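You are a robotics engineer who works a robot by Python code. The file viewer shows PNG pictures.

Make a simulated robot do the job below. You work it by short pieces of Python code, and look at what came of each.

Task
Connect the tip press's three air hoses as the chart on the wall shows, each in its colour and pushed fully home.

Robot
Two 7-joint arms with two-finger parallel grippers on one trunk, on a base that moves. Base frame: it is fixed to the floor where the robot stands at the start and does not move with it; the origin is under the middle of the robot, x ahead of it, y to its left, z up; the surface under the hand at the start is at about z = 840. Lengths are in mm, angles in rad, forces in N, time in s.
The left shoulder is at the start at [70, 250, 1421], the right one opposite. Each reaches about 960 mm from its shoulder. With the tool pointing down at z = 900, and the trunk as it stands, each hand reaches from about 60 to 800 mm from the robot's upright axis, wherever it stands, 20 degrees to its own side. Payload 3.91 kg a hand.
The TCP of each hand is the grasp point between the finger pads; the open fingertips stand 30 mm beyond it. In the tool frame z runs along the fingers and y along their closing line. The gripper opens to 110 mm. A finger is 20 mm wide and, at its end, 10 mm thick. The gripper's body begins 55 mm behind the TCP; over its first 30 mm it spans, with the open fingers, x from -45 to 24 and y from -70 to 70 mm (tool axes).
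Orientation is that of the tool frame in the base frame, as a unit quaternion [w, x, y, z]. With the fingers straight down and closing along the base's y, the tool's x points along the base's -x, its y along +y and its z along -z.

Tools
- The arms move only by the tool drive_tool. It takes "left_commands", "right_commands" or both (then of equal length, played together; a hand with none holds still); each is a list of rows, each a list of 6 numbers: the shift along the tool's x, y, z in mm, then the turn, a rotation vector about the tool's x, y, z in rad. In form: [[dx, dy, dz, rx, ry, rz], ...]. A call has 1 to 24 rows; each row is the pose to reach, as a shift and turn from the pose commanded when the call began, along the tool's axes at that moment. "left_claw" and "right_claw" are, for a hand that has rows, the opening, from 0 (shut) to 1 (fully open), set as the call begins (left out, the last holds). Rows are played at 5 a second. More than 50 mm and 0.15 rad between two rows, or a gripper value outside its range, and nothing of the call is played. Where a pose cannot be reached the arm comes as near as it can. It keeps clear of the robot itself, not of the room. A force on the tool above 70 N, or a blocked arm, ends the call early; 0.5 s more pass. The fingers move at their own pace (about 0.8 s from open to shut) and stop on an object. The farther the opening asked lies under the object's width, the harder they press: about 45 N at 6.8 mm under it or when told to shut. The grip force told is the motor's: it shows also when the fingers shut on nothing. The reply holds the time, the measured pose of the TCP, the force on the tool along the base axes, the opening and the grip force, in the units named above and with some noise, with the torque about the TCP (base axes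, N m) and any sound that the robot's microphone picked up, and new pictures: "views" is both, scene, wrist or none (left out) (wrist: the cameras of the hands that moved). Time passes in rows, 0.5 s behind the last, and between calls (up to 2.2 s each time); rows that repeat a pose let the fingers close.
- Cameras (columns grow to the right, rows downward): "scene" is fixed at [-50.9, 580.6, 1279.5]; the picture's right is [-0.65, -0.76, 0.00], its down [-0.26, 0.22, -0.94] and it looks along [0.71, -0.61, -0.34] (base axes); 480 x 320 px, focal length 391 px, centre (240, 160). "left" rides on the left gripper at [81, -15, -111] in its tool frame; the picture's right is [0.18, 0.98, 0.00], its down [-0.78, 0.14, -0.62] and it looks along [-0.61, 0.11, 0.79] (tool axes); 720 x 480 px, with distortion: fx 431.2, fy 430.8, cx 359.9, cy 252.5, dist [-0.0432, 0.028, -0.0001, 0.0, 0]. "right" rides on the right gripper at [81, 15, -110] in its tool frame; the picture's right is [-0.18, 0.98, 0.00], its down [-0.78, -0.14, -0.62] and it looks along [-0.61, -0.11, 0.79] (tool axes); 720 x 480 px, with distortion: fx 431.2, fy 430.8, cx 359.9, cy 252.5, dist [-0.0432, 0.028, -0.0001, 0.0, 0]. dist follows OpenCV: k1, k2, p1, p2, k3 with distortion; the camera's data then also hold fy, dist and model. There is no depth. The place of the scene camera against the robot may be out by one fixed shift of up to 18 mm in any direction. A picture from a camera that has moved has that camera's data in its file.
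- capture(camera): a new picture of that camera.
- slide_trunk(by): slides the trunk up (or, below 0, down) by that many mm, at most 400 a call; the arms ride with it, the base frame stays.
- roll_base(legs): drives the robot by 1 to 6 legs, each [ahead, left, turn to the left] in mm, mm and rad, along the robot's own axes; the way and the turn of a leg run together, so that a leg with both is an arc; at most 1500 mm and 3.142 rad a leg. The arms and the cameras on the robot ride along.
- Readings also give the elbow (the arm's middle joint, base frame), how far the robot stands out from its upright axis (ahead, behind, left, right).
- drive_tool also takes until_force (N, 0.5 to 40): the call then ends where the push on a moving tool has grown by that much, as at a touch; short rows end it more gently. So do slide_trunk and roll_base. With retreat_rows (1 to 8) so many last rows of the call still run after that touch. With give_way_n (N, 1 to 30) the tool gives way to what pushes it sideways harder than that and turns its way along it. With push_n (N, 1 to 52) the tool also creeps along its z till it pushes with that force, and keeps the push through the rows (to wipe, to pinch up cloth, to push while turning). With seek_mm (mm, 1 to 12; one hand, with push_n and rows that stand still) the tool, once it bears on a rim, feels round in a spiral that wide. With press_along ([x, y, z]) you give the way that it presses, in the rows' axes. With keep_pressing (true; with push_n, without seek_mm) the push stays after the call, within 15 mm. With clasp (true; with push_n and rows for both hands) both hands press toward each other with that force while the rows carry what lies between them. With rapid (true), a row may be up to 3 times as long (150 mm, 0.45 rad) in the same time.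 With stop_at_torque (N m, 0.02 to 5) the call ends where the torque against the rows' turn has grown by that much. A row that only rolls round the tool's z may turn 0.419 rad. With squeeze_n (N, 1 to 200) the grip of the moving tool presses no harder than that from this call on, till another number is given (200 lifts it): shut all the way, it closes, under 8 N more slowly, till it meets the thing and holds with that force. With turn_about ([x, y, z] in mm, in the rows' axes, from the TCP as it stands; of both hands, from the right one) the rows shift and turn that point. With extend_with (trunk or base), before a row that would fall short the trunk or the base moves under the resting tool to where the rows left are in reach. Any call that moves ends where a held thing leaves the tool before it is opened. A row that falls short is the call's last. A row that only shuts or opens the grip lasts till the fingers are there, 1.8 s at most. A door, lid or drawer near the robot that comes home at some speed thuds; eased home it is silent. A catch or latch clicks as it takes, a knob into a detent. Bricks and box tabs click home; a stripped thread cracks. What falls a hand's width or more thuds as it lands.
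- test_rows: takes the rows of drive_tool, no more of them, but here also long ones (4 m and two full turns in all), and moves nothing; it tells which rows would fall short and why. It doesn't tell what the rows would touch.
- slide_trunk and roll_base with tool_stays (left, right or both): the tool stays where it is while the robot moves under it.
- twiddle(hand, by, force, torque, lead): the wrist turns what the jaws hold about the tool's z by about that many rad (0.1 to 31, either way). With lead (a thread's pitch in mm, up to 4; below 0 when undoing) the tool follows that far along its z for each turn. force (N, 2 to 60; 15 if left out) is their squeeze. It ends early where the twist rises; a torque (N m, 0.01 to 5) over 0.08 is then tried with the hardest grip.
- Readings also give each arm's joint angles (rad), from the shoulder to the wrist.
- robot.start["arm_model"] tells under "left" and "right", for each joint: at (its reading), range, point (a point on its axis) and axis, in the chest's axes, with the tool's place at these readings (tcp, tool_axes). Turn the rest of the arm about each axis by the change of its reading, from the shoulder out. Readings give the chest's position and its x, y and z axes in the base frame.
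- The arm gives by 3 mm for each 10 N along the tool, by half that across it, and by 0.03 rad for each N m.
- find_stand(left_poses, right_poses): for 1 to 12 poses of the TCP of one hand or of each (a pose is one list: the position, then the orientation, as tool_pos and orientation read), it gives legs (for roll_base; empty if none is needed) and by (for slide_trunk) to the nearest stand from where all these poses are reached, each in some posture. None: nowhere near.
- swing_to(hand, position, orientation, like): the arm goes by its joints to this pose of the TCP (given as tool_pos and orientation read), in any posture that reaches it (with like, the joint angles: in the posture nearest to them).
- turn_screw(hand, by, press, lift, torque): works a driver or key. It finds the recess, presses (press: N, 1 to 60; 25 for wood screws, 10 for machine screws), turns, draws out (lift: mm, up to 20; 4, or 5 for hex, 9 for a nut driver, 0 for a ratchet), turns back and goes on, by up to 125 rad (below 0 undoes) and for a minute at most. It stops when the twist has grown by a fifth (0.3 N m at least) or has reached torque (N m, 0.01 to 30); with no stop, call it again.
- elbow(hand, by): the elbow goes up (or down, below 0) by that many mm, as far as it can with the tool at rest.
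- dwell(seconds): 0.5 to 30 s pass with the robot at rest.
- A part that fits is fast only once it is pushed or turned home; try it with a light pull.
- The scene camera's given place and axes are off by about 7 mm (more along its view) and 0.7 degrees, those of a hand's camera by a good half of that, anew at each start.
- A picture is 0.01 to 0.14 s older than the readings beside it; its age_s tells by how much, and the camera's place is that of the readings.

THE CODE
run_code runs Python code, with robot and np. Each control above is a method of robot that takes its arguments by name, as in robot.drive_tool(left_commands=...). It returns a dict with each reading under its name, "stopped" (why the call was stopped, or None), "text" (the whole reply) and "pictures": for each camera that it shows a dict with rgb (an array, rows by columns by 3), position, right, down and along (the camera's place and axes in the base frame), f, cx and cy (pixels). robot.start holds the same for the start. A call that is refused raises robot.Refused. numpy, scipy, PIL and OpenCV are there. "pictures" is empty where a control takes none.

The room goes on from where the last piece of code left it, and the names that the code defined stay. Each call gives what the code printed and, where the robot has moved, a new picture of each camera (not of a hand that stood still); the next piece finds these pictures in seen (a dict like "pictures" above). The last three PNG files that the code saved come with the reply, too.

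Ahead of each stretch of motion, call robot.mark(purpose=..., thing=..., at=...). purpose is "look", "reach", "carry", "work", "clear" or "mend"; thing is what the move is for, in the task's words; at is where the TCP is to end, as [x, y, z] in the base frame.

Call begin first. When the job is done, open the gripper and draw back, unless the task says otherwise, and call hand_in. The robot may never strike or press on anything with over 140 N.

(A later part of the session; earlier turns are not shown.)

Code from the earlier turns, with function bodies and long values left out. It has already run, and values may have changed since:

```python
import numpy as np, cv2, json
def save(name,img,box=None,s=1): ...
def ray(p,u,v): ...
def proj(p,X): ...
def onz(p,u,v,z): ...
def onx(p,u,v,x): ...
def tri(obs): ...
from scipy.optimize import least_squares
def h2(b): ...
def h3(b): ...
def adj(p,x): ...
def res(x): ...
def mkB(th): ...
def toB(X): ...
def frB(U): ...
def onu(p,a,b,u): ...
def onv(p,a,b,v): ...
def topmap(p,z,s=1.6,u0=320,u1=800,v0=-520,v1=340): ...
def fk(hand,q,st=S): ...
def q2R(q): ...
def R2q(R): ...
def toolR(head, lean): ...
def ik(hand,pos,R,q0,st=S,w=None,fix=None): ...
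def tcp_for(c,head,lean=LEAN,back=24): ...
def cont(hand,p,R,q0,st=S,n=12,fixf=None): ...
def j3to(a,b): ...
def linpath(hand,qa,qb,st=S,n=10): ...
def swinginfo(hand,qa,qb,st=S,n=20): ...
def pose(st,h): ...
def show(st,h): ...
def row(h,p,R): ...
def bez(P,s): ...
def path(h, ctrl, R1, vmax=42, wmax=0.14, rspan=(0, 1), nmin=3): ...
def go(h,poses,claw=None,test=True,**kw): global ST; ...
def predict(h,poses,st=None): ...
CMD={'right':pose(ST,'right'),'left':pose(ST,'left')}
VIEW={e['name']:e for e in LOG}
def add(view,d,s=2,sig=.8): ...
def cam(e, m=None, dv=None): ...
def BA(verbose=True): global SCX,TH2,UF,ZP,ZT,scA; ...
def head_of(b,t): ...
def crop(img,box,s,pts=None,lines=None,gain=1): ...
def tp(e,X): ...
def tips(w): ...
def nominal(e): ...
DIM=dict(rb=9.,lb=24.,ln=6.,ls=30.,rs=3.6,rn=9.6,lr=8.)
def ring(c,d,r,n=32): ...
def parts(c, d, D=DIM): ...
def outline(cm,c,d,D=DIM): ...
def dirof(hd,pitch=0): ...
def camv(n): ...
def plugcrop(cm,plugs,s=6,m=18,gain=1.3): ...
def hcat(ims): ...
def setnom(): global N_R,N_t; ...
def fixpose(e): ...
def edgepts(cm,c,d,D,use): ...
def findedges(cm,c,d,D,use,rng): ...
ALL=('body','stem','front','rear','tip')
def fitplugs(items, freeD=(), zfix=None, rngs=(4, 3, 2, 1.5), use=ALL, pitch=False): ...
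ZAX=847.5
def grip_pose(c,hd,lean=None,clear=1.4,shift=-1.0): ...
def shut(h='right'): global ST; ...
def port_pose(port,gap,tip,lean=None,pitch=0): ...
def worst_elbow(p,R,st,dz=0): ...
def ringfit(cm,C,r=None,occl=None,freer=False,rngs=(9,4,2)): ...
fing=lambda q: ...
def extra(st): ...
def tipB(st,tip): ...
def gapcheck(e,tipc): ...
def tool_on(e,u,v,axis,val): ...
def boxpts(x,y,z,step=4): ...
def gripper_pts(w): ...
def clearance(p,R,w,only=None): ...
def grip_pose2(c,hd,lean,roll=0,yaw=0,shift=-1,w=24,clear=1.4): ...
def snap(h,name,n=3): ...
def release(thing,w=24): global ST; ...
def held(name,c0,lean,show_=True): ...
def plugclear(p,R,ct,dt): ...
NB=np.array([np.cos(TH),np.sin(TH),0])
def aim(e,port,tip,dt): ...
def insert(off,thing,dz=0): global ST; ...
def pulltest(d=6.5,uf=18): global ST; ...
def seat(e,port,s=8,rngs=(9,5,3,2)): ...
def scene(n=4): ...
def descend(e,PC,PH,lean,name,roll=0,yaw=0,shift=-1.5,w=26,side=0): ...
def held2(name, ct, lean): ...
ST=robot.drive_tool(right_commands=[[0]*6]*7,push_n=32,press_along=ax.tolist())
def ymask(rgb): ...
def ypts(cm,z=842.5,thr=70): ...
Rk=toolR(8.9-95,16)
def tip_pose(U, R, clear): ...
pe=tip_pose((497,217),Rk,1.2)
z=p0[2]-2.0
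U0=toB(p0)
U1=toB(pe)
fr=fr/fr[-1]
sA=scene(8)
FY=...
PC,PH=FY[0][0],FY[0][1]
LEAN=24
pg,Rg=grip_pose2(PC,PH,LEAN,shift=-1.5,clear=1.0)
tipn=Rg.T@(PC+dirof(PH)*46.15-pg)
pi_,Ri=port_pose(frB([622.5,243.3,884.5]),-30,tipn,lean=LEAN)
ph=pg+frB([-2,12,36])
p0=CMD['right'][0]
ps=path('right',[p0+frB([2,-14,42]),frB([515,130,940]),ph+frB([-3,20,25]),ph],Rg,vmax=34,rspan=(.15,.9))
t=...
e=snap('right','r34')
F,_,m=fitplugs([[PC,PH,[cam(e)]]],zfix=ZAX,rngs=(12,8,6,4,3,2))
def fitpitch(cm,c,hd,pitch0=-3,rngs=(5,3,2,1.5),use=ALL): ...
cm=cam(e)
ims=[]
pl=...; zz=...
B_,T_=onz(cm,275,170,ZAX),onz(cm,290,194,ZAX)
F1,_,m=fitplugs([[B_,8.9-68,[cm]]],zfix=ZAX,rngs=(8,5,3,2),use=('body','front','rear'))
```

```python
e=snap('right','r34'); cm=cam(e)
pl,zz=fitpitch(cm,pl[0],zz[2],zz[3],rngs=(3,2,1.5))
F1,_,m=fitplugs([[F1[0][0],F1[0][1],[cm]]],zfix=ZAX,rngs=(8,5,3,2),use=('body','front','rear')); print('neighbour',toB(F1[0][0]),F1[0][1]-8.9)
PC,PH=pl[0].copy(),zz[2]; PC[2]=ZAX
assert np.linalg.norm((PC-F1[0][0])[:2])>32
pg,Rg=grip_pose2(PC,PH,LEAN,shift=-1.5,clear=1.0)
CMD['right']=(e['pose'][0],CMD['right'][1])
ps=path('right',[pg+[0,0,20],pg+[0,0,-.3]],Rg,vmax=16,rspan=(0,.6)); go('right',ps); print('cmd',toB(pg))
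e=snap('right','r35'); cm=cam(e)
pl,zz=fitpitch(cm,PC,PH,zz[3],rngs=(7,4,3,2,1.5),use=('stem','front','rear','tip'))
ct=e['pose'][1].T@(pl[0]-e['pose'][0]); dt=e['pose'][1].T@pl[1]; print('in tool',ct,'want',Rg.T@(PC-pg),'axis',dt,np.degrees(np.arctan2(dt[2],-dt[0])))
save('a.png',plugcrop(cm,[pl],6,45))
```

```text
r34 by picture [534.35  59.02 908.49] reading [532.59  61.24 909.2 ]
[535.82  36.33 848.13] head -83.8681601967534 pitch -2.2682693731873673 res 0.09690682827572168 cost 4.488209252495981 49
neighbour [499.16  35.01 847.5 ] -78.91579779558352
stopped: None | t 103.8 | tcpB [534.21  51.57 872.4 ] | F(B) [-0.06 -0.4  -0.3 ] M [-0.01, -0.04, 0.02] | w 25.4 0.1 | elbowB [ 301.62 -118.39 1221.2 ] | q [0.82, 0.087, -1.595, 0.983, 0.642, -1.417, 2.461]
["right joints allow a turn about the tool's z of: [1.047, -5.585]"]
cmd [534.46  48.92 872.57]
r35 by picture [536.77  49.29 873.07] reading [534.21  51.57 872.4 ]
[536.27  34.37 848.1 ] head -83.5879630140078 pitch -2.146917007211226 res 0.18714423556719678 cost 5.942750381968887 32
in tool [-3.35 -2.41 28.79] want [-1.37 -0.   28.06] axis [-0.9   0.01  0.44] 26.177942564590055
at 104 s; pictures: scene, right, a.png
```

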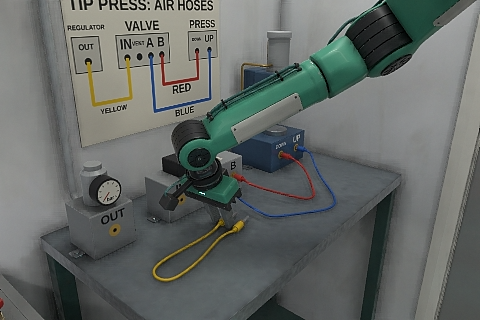

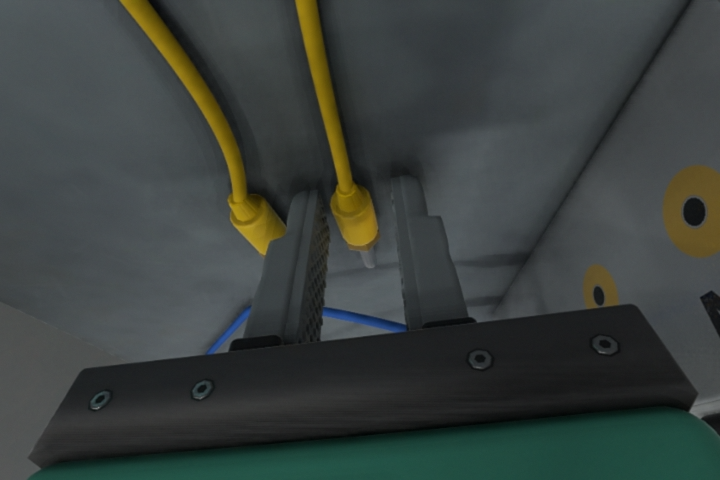

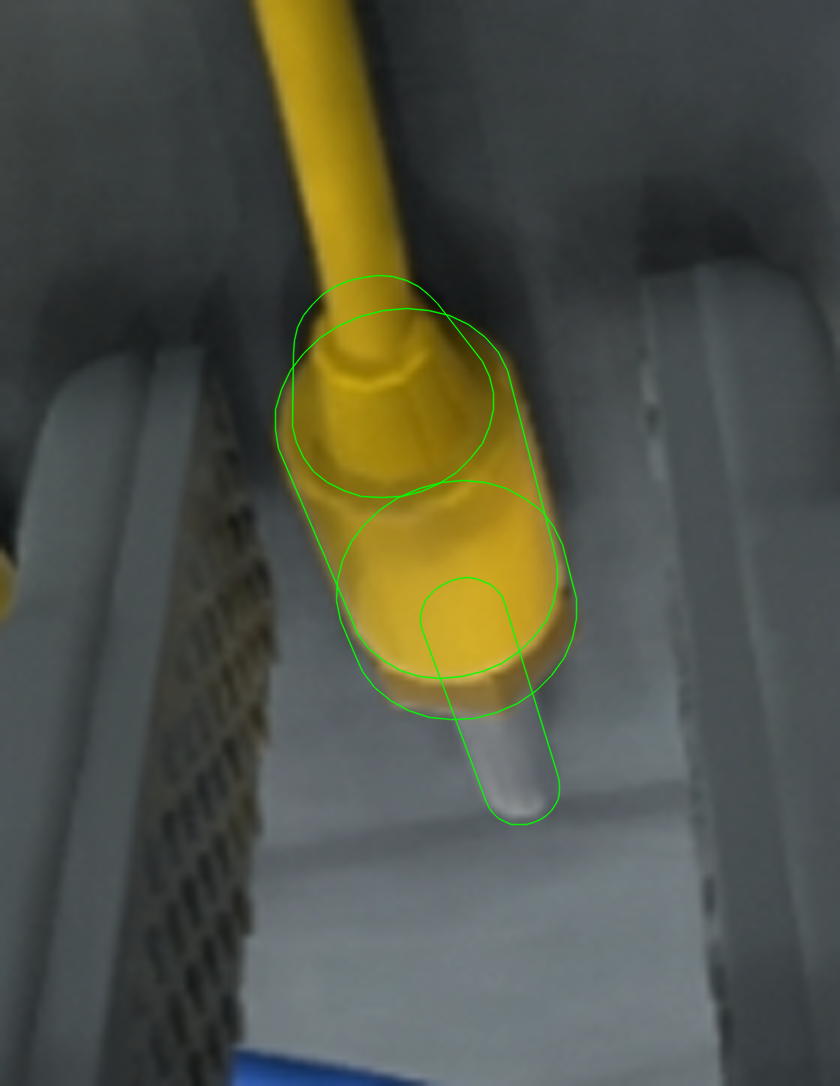

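```python
go('right',[(CMD['right'][0]+dirof(PH)*1.8+Rg[:,1]*-2.2+[0,0,-.2],Rg)],claw=20/110)
shut(); assert 12<ST['right_width']<15
e,HC,HD,HT=held('r36',np.array([-1.2,0,27.3]),26.2)
save('b.png',hcat([crop(VIEW[n]['pic']['rgb'],(325,165,405,290),7,gain=1.4) for n in('r35','r36')]))
```

```text
stopped: None | t 104.8 | tcpB [531.34  49.39 873.8 ] | F(B) [ 0.68 -0.82  0.  ] M [0.04, -0.01, -0.01] | w 20.4 0.1 | elbowB [ 301.85 -122.68 1220.7 ] | q [0.819, 0.101, -1.595, 1.005, 0.637, -1.417, 2.471]
["right joints allow a turn about the tool's z of: [1.047, -5.585]"]
stopped: None | t 105.4 | tcpB [531.65  49.44 873.7 ] | F(B) [-0.4   0.06 -0.2 ] M [0.0, 0.0, 0.01] | w 13.4 44.9 | elbowB [ 300.55 -120.65 1222.8 ] | q [0.819, 0.099, -1.593, 1.002, 0.637, -1.417, 2.468]
r36 by picture [532.48  48.23 871.73] reading [531.65  49.44 873.7 ]
held: centre [-1.15 -0.16 27.23] pitch up 0.47 yaw -0.18 tip [-42.71  -0.3   47.26] res 0.28
at 105 s; pictures: scene, right, a.png, b.png
```

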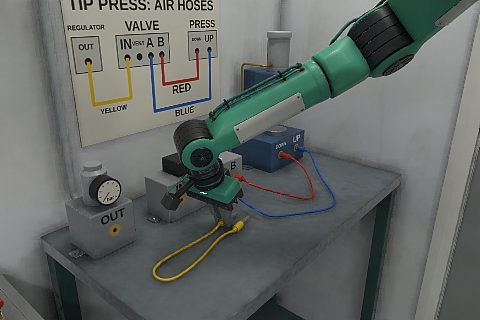

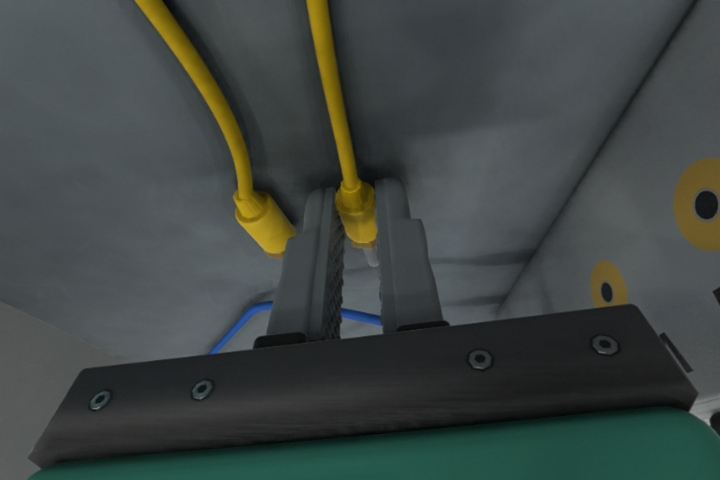

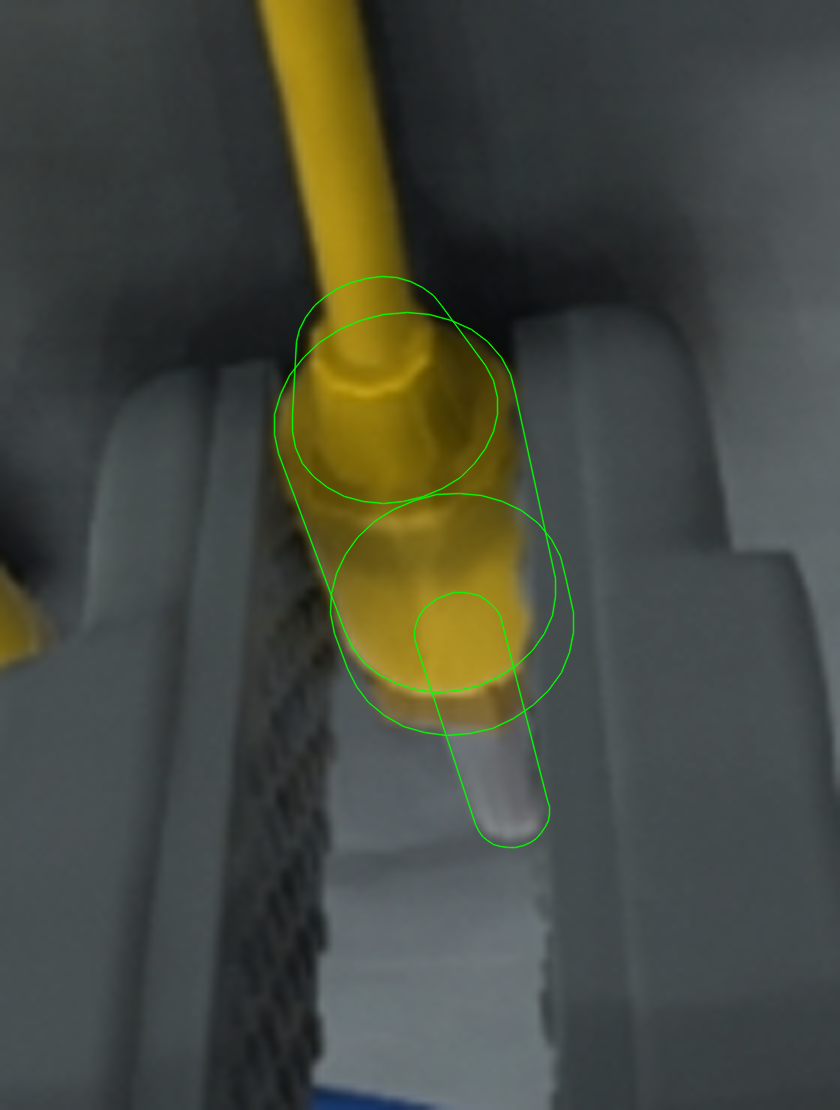

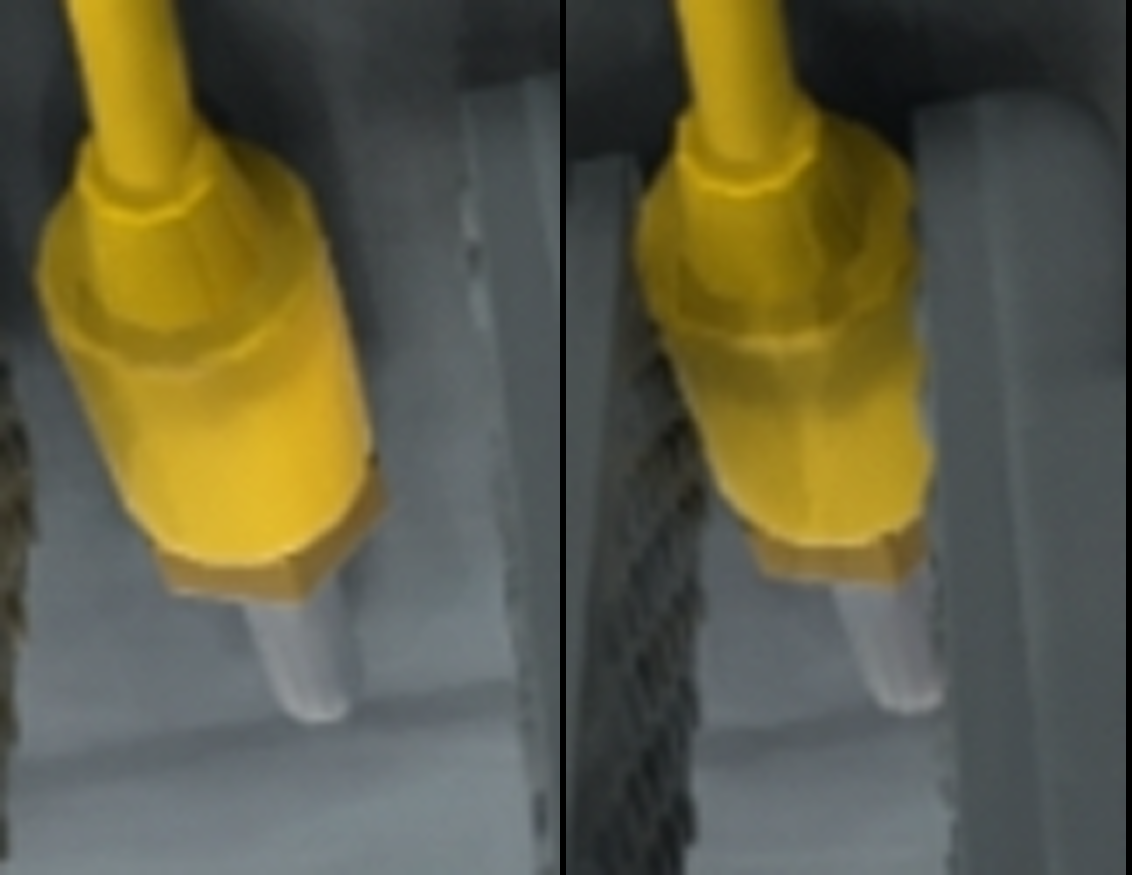

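```python
LEAN=25.8
CMD['right']=(e['pose'][0],CMD['right'][1]); p0=CMD['right'][0]
PORT=frB([622.3,243.2,884.8])
p,R=port_pose(PORT,19,HT,lean=LEAN); print(toB(p))
ps=path('right',[p0+frB([4,8,60]),frB([545,130,950]),frB([528,235,925]),p],R,vmax=28,rspan=(.06,.75))
cl=[clearance(*x_,13.4) for x_ in ps]; print([min(c_[k][0] for k in('fingers','body','cam')) for c_ in cl],[plugclear(*x_,HC,HD) for x_ in ps])
assert min(plugclear(*x_,HC,HD) for x_ in ps)>12 and min(min(c_[k][0] for k in('fingers','body','cam')) for c_ in cl)>15
robot.mark(purpose='carry',thing='yellow hose, first plug, to regulator OUT',at=p.tolist())
go('right',ps)
e,HC2,HD2,HT2=held2('r37',HC,LEAN)
C,off=aim(e,PORT,HT2,HD2)
sA=scene(); save('c.png',topmap(sA,845,s=2.4,u0=300,u1=660,v0=-200,v1=340))
```

```text
[544.28 243.64 908.76]
[35.5, 41.4, 46.3, 51.4, 57.7, 56.5, 56.2, 57.4, 49.9, 51.2, 58.3, 62.4, 62.6, 60.3, 55.6] [82.7, 75.2, 66.6, 58.5, 51.2, 44.7, 39.1, 34.5, 32.1, 41.6, 43.0, 28.6, 25.8, 23.5, 18.8]
stopped: None | t 109.0 | tcpB [542.24 245.67 910.7 ] | F(B) [-0.5  -0.63  0.1 ] M [-0.01, -0.06, 0.01] | w 13.4 45.0 | elbowB [ 341.28  -60.93 1263.5 ] | q [0.969, -0.077, -1.939, 1.129, 0.553, -1.005, 1.571]
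["right joints allow a turn about the tool's z of: [2.094, -4.887]"]
r37 by picture [543.27 246.51 910.  ] reading [542.24 245.67 910.7 ]
held: centre [-1.17  0.   27.04] tip [-42.72   0.    47.13] shift [-0.06  0.18]
port [622.3  245.2  885.72] n 27 port - tip [19.6  -1.12 -1.62] plug yaw,pitch [-0.21  1.14]
at 109 s; pictures: scene, right, a.png, b.png, c.png
```

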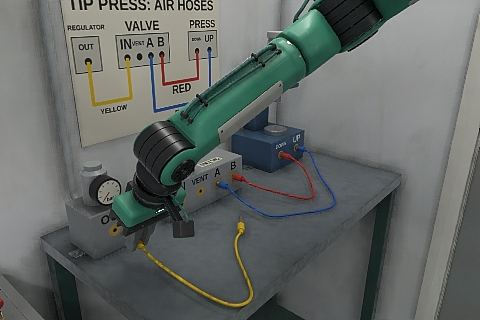

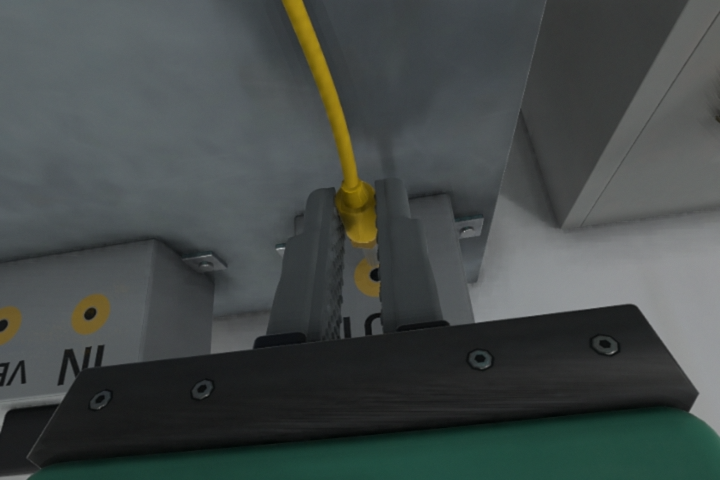

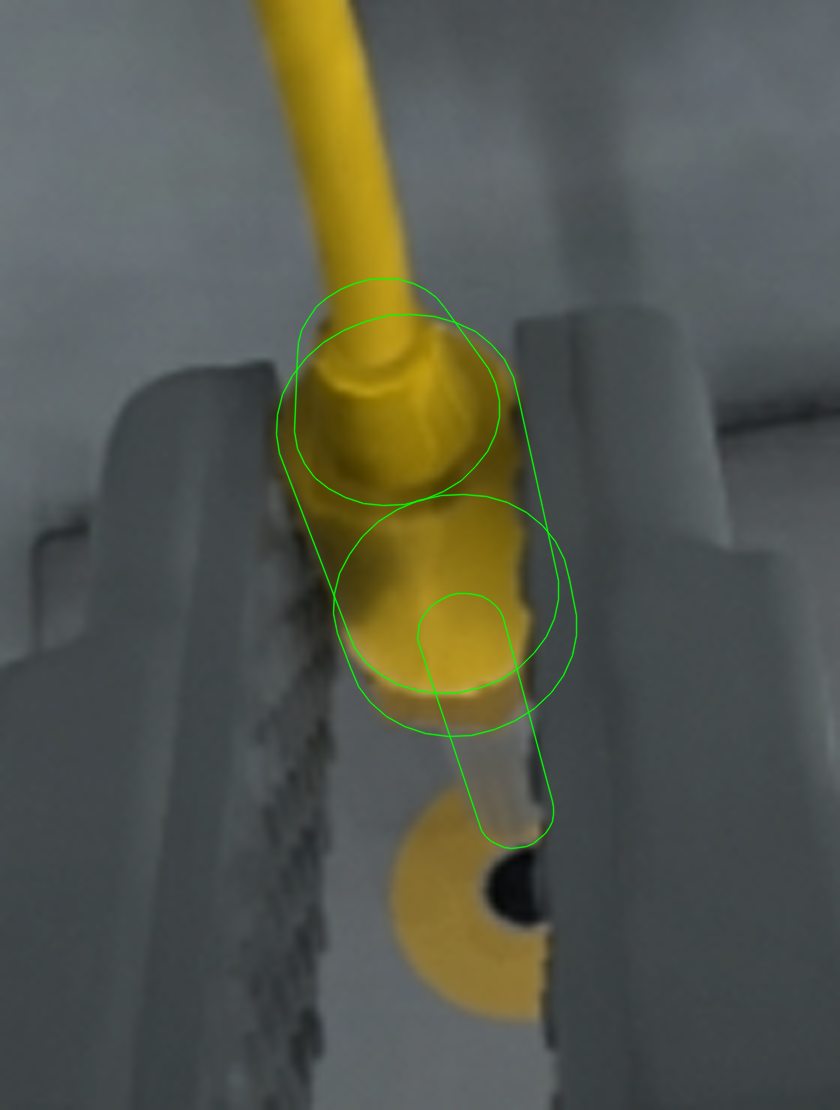

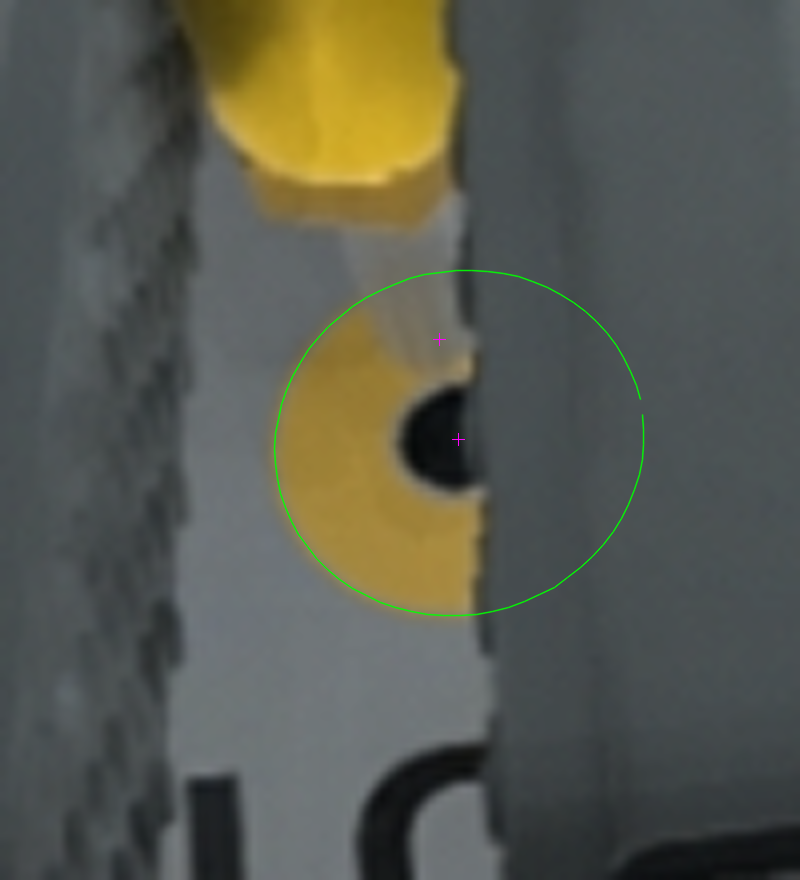

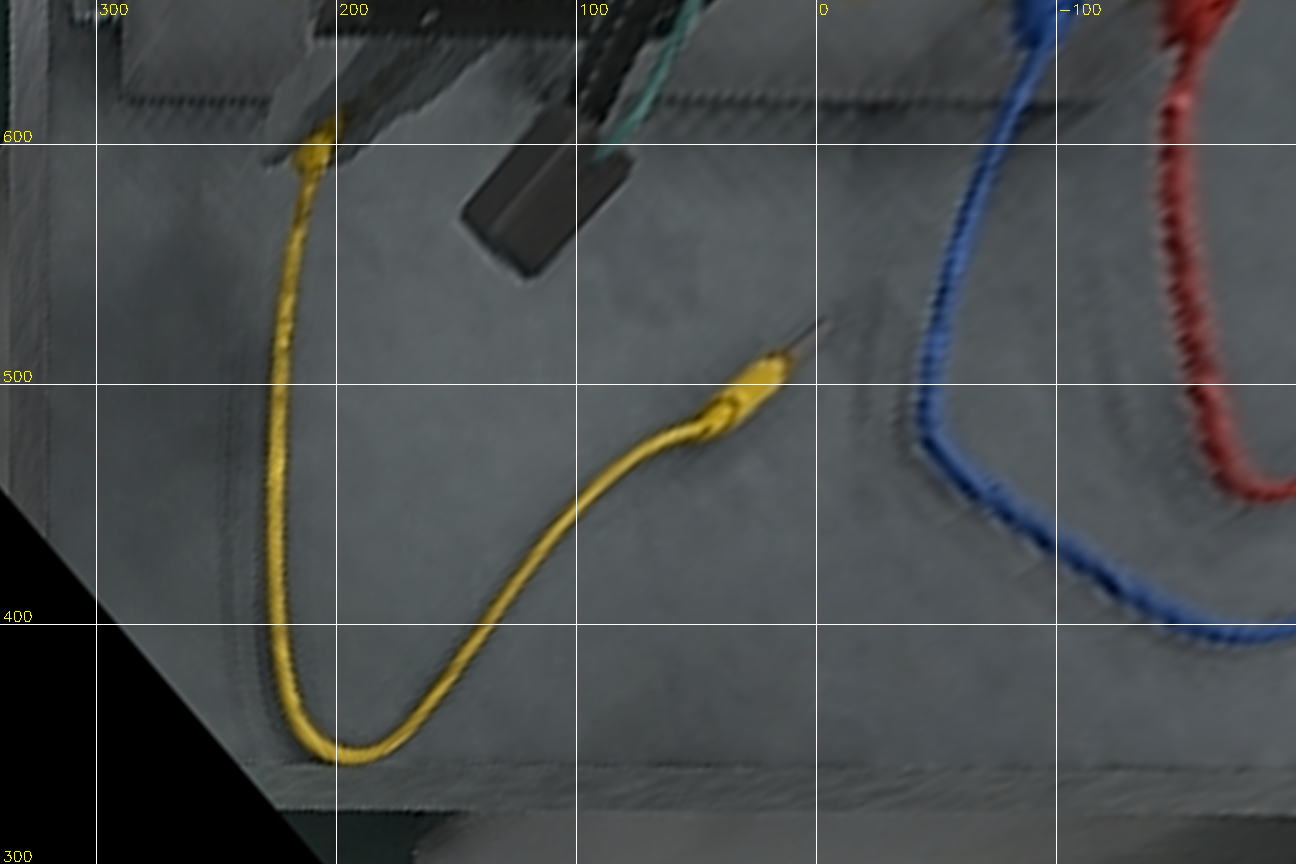

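```python
def insert(off,thing,dz=0,F=27):
    global ST
    p0,R0=CMD['right']; step=frB([off[0]-4.5,off[1],off[2]+dz])
    robot.mark(purpose='work',thing=thing,at=(p0+frB([off[0]+30,off[1],off[2]])).tolist())
    b=pose(ST,'right')[0]
    go('right',[(p0+frB([(off[0]-4.5)*.5,off[1]*.9,(off[2]+dz)*.9]),R0),(p0+step,R0)],test=False)
    ax=pose(ST,'right')[1].T@NB
    ST=robot.drive_tool(right_commands=[[0]*6]*2,push_n=F,seek_mm=4,press_along=ax.tolist())
    show(ST,'right'); print(extra(ST)); print('went',toB(pose(ST,'right')[0]-b),'expected',off+[30,0,0])
    CMD['right']=pose(ST,'right')
insert(off,'yellow hose, first plug, into regulator OUT',dz=.6)
ok='snap' in ST['text']
e=snap('right','r38')
if ok:
    robot.mark(purpose='work',thing='yellow hose at regulator OUT, light pull check',at=(CMD['right'][0]-NB*6).tolist())
    pulltest(6.5); e=snap('right','r39')
save('a.png',hcat([crop(VIEW[n]['pic']['rgb'],(320,160,410,300),7,gain=1.5) for n in(('r38','r39') if ok else('r38',))]))
sA=scene(8); save('b.png',topmap(sA,847,s=2.4,u0=300,u1=660,v0=-200,v1=340))
```

```text
stopped: None | t 109.7 | tcpB [556.91 241.14 909.7 ] | F(B) [-0.42  0.57 -1.1 ] M [0.01, 0.02, 0.04] | w 13.4 45.1 | elbowB [ 343.87  -54.76 1265.5 ] | q [0.97, -0.089, -1.925, 1.077, 0.574, -0.979, 1.529]
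["right joints allow a turn about the tool's z of: [2.094, -4.887]"]
stopped: stopped in row 2 (right hand): it sank and bears again, or is held from two sides; the commanded pose is now the measured one | t 115.6 | tcpB [587.21 244.6  910.9 ] | F(B) [-5.33  0.84 -0.6 ] M [-0.02, -0.14, 0.02] | w 13.4 45.1 | elbowB [ 344.12  -36.38 1268.9 ] | q [0.969, -0.136, -1.874, 0.932, 0.684, -0.937, 1.377]
['the right tool went since the first touch: [12.6, 2.2, 1.4]', 'stopped in row 2 (right hand): it sank and bears again, or is held from two sides; the commanded pose is now the measured one']
went [44.98 -1.07  0.2 ] expected [49.6  -1.12 -1.62]
r38 by picture [588.39 244.61 909.49] reading [587.21 244.6  910.9 ]
at 116 s; pictures: scene, right, a.png, b.png
```

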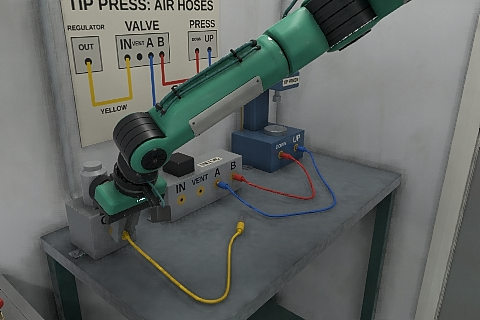

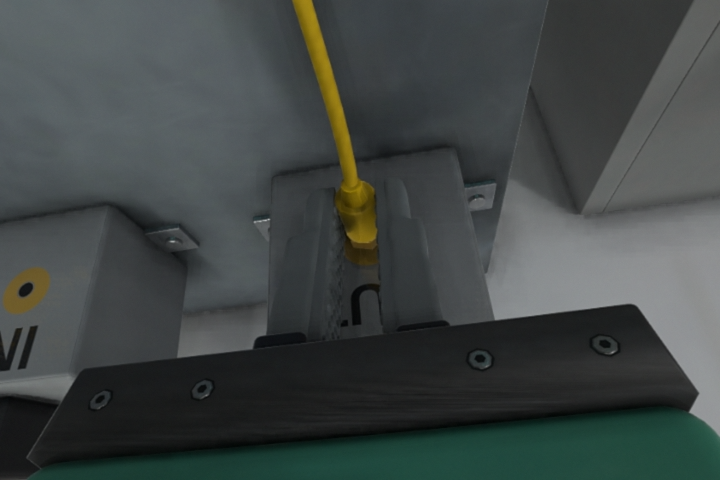

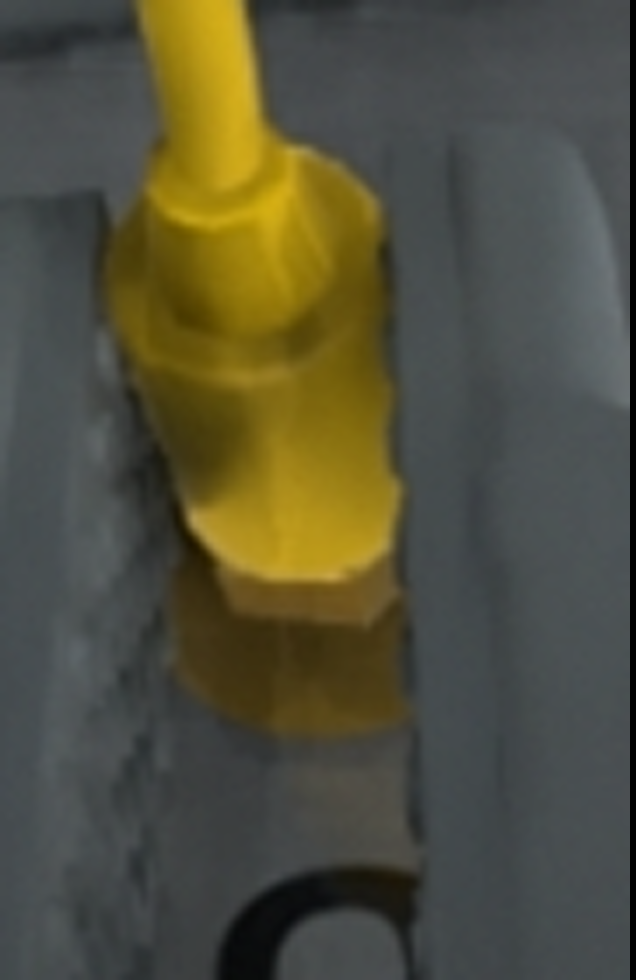

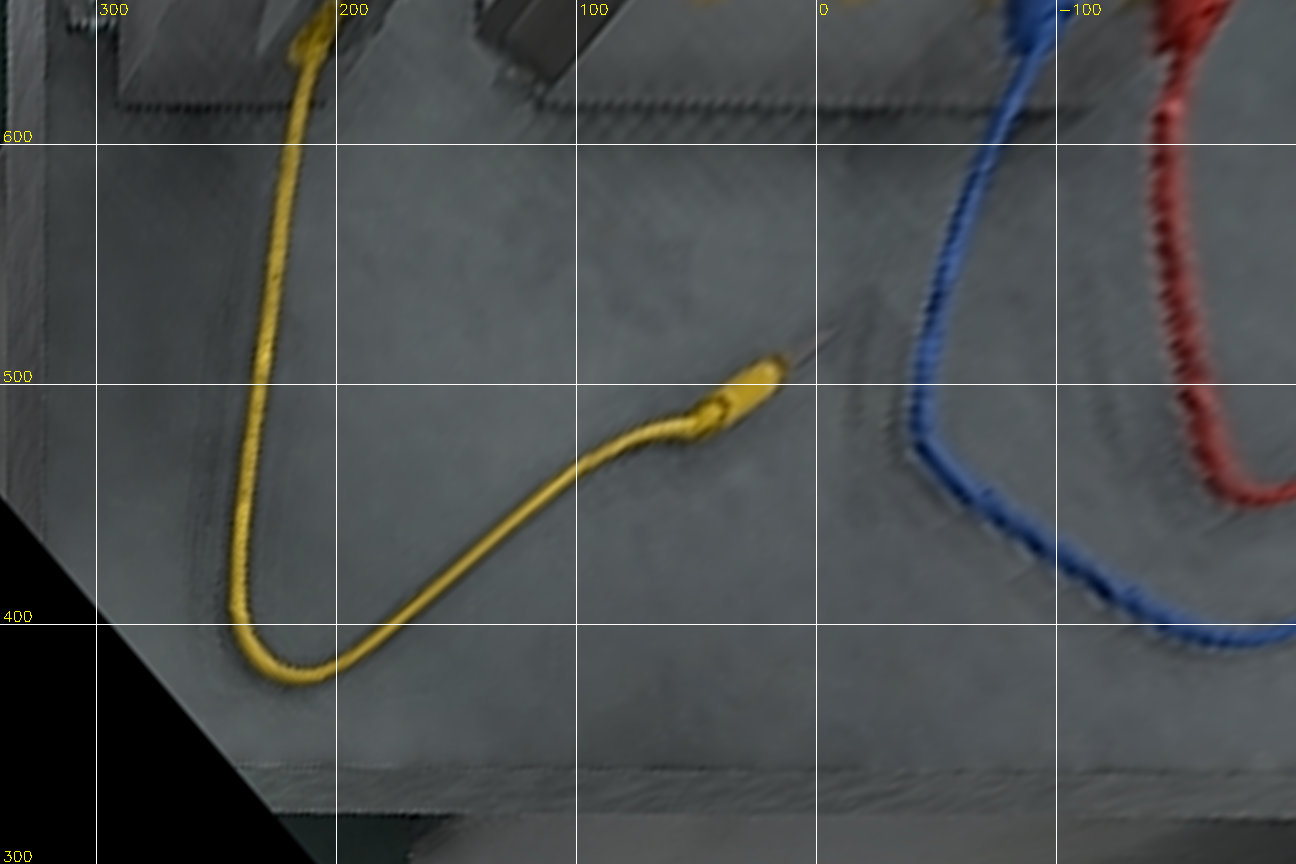

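```python
def presshome(thing,F=31,n=7):
    global ST
    b=pose(ST,'right')[0]
    robot.mark(purpose='work',thing=thing,at=(b+NB*7).tolist())
    ax=pose(ST,'right')[1].T@NB
    ST=robot.drive_tool(right_commands=[[0]*6]*n,push_n=F,press_along=ax.tolist())
    show(ST,'right'); print(extra(ST)); print('went',toB(pose(ST,'right')[0]-b)); CMD['right']=pose(ST,'right')
def pull_after(thing):
    f=-toB(ST['right_ft_force'])[0]; d=(f+8)/2.3
    robot.mark(purpose='work',thing=thing,at=(CMD['right'][0]-NB*1).tolist())
    pulltest(d,min(40,f+14)); CMD['right']=(pose(ST,'right')[0]-NB*3.5,CMD['right'][1])
presshome('yellow hose, first plug, home into regulator OUT')
ok='snap' in ST['text']
e=snap('right','r39')
if ok: pull_after('yellow hose at regulator OUT, light pull check'); e=snap('right','r40')
save('a.png',hcat([crop(VIEW[n]['pic']['rgb'],(320,160,410,300),6,gain=1.5) for n in(('r38','r39','r40') if ok else('r38','r39'))]))
```

```text
stopped: None | t 117.1 | tcpB [594.18 244.52 909.8 ] | F(B) [-25.85  -4.76   1.9 ] M [-0.13, 0.19, -0.07] | w 13.4 45.0 | elbowB [ 343.16  -26.31 1265.1 ] | q [0.963, -0.161, -1.855, 0.864, 0.728, -0.923, 1.314]
['heard: snap']
went [ 6.97 -0.08 -1.1 ]
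r39 by picture [595.61 245.29 908.88] reading [594.18 244.52 909.8 ]
stopped: None | t 118.5 | tcpB [594.6  243.95 908.9 ] | F(B) [ 8.33  2.14 -1.3 ] M [0.06, -0.13, 0.13] | w 13.4 45.0 | elbowB [ 343.92  -35.03 1264.7 ] | q [0.963, -0.138, -1.859, 0.915, 0.679, -0.929, 1.361]
[] moved [ 0.42 -0.57 -0.9 ]
r40 by picture [595.88 243.76 908.73] reading [594.6  243.95 908.9 ]
at 119 s; pictures: scene, right, a.png
```

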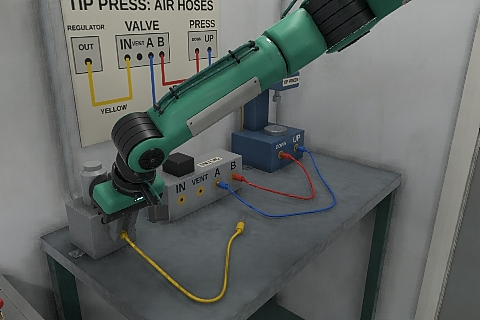

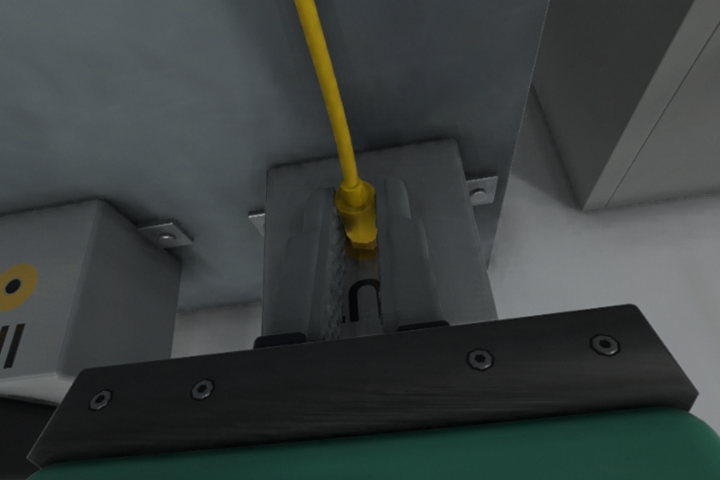

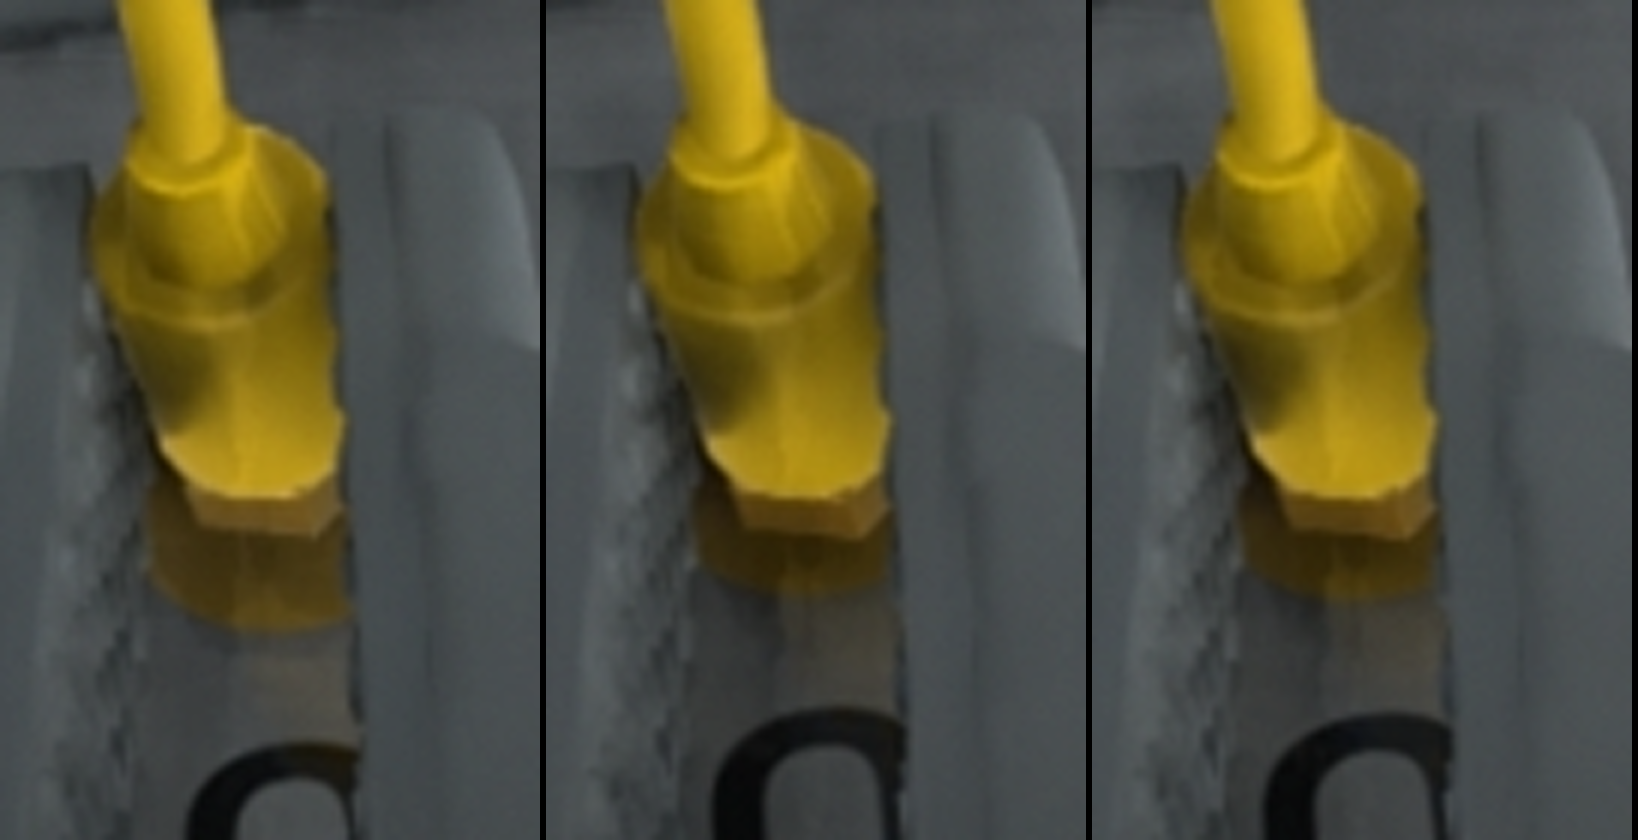

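```python
sA=scene(8)
FY,_,m=fitplugs([[frB([491,31,ZAX]),8.9-58,[sA]]],zfix=ZAX,rngs=(2,1.5))
print([(toB(f[0]),f[1]-8.9) for f in FY]); save('b.png',plugcrop(sA,[(f[0],dirof(f[1])) for f in FY],14,10))
PC,PH=FY[0][0],FY[0][1]; LEAN=17
assert np.linalg.norm(toB(PC)[:2]-[491,31])<12 and abs(PH-8.9+58)<15
pg,Rg=grip_pose2(PC,PH,LEAN,shift=-1.5)
ph=pg-dirof(PH)*12+[0,0,38]; p0=CMD['right'][0]
ps=path('right',[p0+frB([-26,0,52]),frB([520,160,970]),ph+frB([0,20,40]),ph],Rg,vmax=36,rspan=(.16,.9))
cl=[clearance(*x_,30) for x_ in ps]; print([min(c_[k][0] for k in('fingers','body','cam')) for c_ in cl],len(ps))
assert min(min(c_[k][0] for k in('fingers','body','cam')) for c_ in cl)>10
release('yellow hose at regulator OUT',30)
robot.mark(purpose='reach',thing='yellow hose, second plug',at=pg.tolist())
go('right',ps); print('cmd',toB(ph))
e=snap('right','r41')
F,_,m=fitplugs([[PC,PH,[cam(e)]]],zfix=ZAX,rngs=(14,10,8,6,4,3,2)); print(toB(F[0][0]),F[0][1]-8.9,m)
save('a.png',plugcrop(cam(e),[(F[0][0],dirof(F[0][1]))],6,45))
```

```text
[(array([492.61,  36.76, 847.5 ]), np.float64(-59.15078137762723))]
[17.1, 32.8, 38.5, 44.6, 50.1, 63.0, 84.5, 92.1, 99.5, 97.3, 91.9] 11
stopped: None | t 120.1 | tcpB [594.78 243.82 908.9 ] | F(B) [-0.9  -0.57  0.4 ] M [-0.02, 0.0, 0.04] | w 30.4 0.1 | elbowB [ 340.9   -33.65 1263.9 ] | q [0.962, -0.141, -1.857, 0.902, 0.686, -0.925, 1.349]
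stopped: None | t 122.7 | tcpB [480.74  55.9  908.9 ] | F(B) [ 0.17 -0.84 -1.  ] M [0.0, 0.01, 0.02] | w 30.4 0.1 | elbowB [ 286.44 -196.58 1238.6 ] | q [0.846, 0.297, -1.67, 1.419, 0.625, -1.37, 2.244]
["right joints allow a turn about the tool's z of: [1.571, -5.585]"]
cmd [481.68  55.07 911.11]
r41 by picture [483.05  54.53 908.91] reading [480.74  55.9  908.9 ]
[493.36  35.99 847.51] -58.31398530839402 0.32206530200539607
at 123 s; pictures: scene, right, b.png, a.png
```

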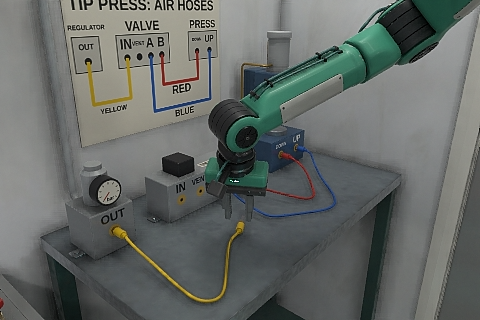

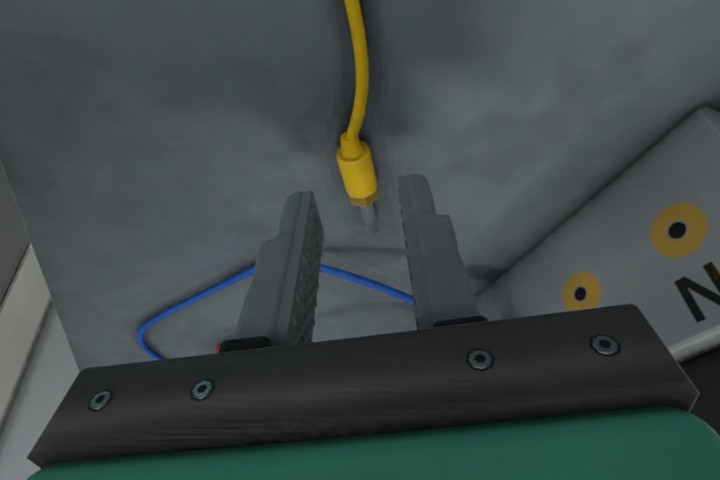

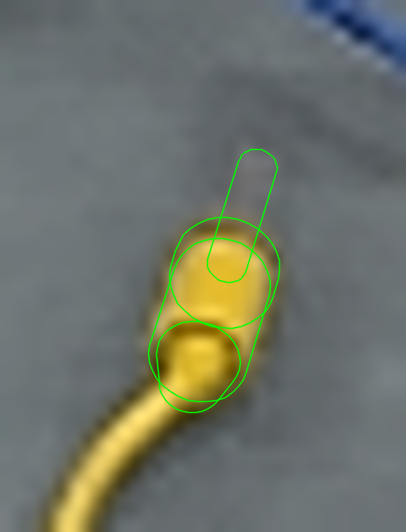

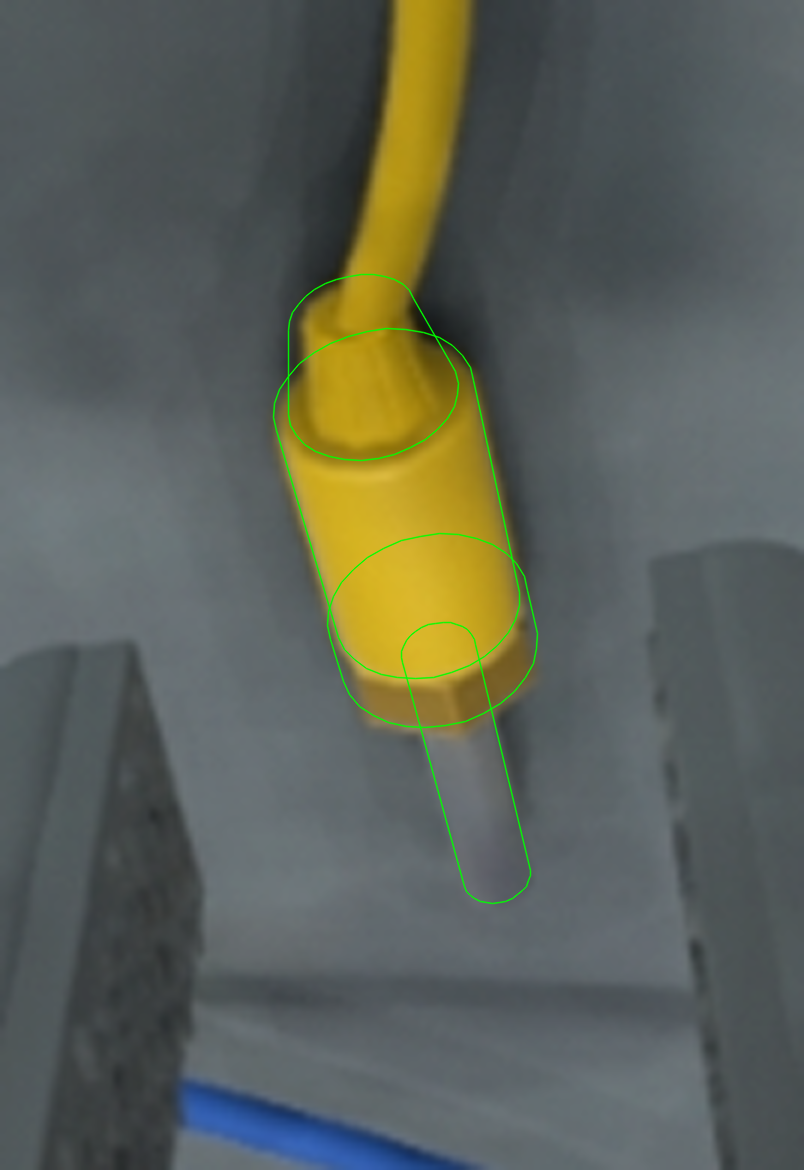

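```python
PC,PH=F[0][0],F[0][1]
e,ct,want=descend(e,PC,PH,LEAN,'r42',w=30)
if np.all(np.abs(ct-want)<[2.5,4,2]) and ct[2]<28.4:
    shut(); e,HC,HD,HT=held2('r43',ct,LEAN)
```

```text
rot err [-11.79  -7.64   4.09]
{'fingers': (101.8, 'valve'), 'table': 1.0, 'body': (72.3, 'valve'), 'cam': (146.4, 'valve')}
stopped: None | t 123.9 | tcpB [484.44  45.3  873.1 ] | F(B) [ 0.68 -0.21 -0.4 ] M [0.02, 0.0, 0.02] | w 30.4 0.1 | elbowB [ 279.82 -190.99 1224.8 ] | q [0.81, 0.276, -1.67, 1.304, 0.616, -1.288, 2.182]
["right joints allow a turn about the tool's z of: [1.571, -5.585]"]
cmd [488.46  43.93 873.12]
r42 by picture [486.91  44.8  870.53] reading [484.44  45.3  873.1 ]
[495.79  33.88 847.5 ] -59.84542729744614 0.32273327554191883 in tool [-6.7   1.78 26.09] want [-1.43 -0.   27.22]
at 124 s; pictures: scene, right, b.png
```

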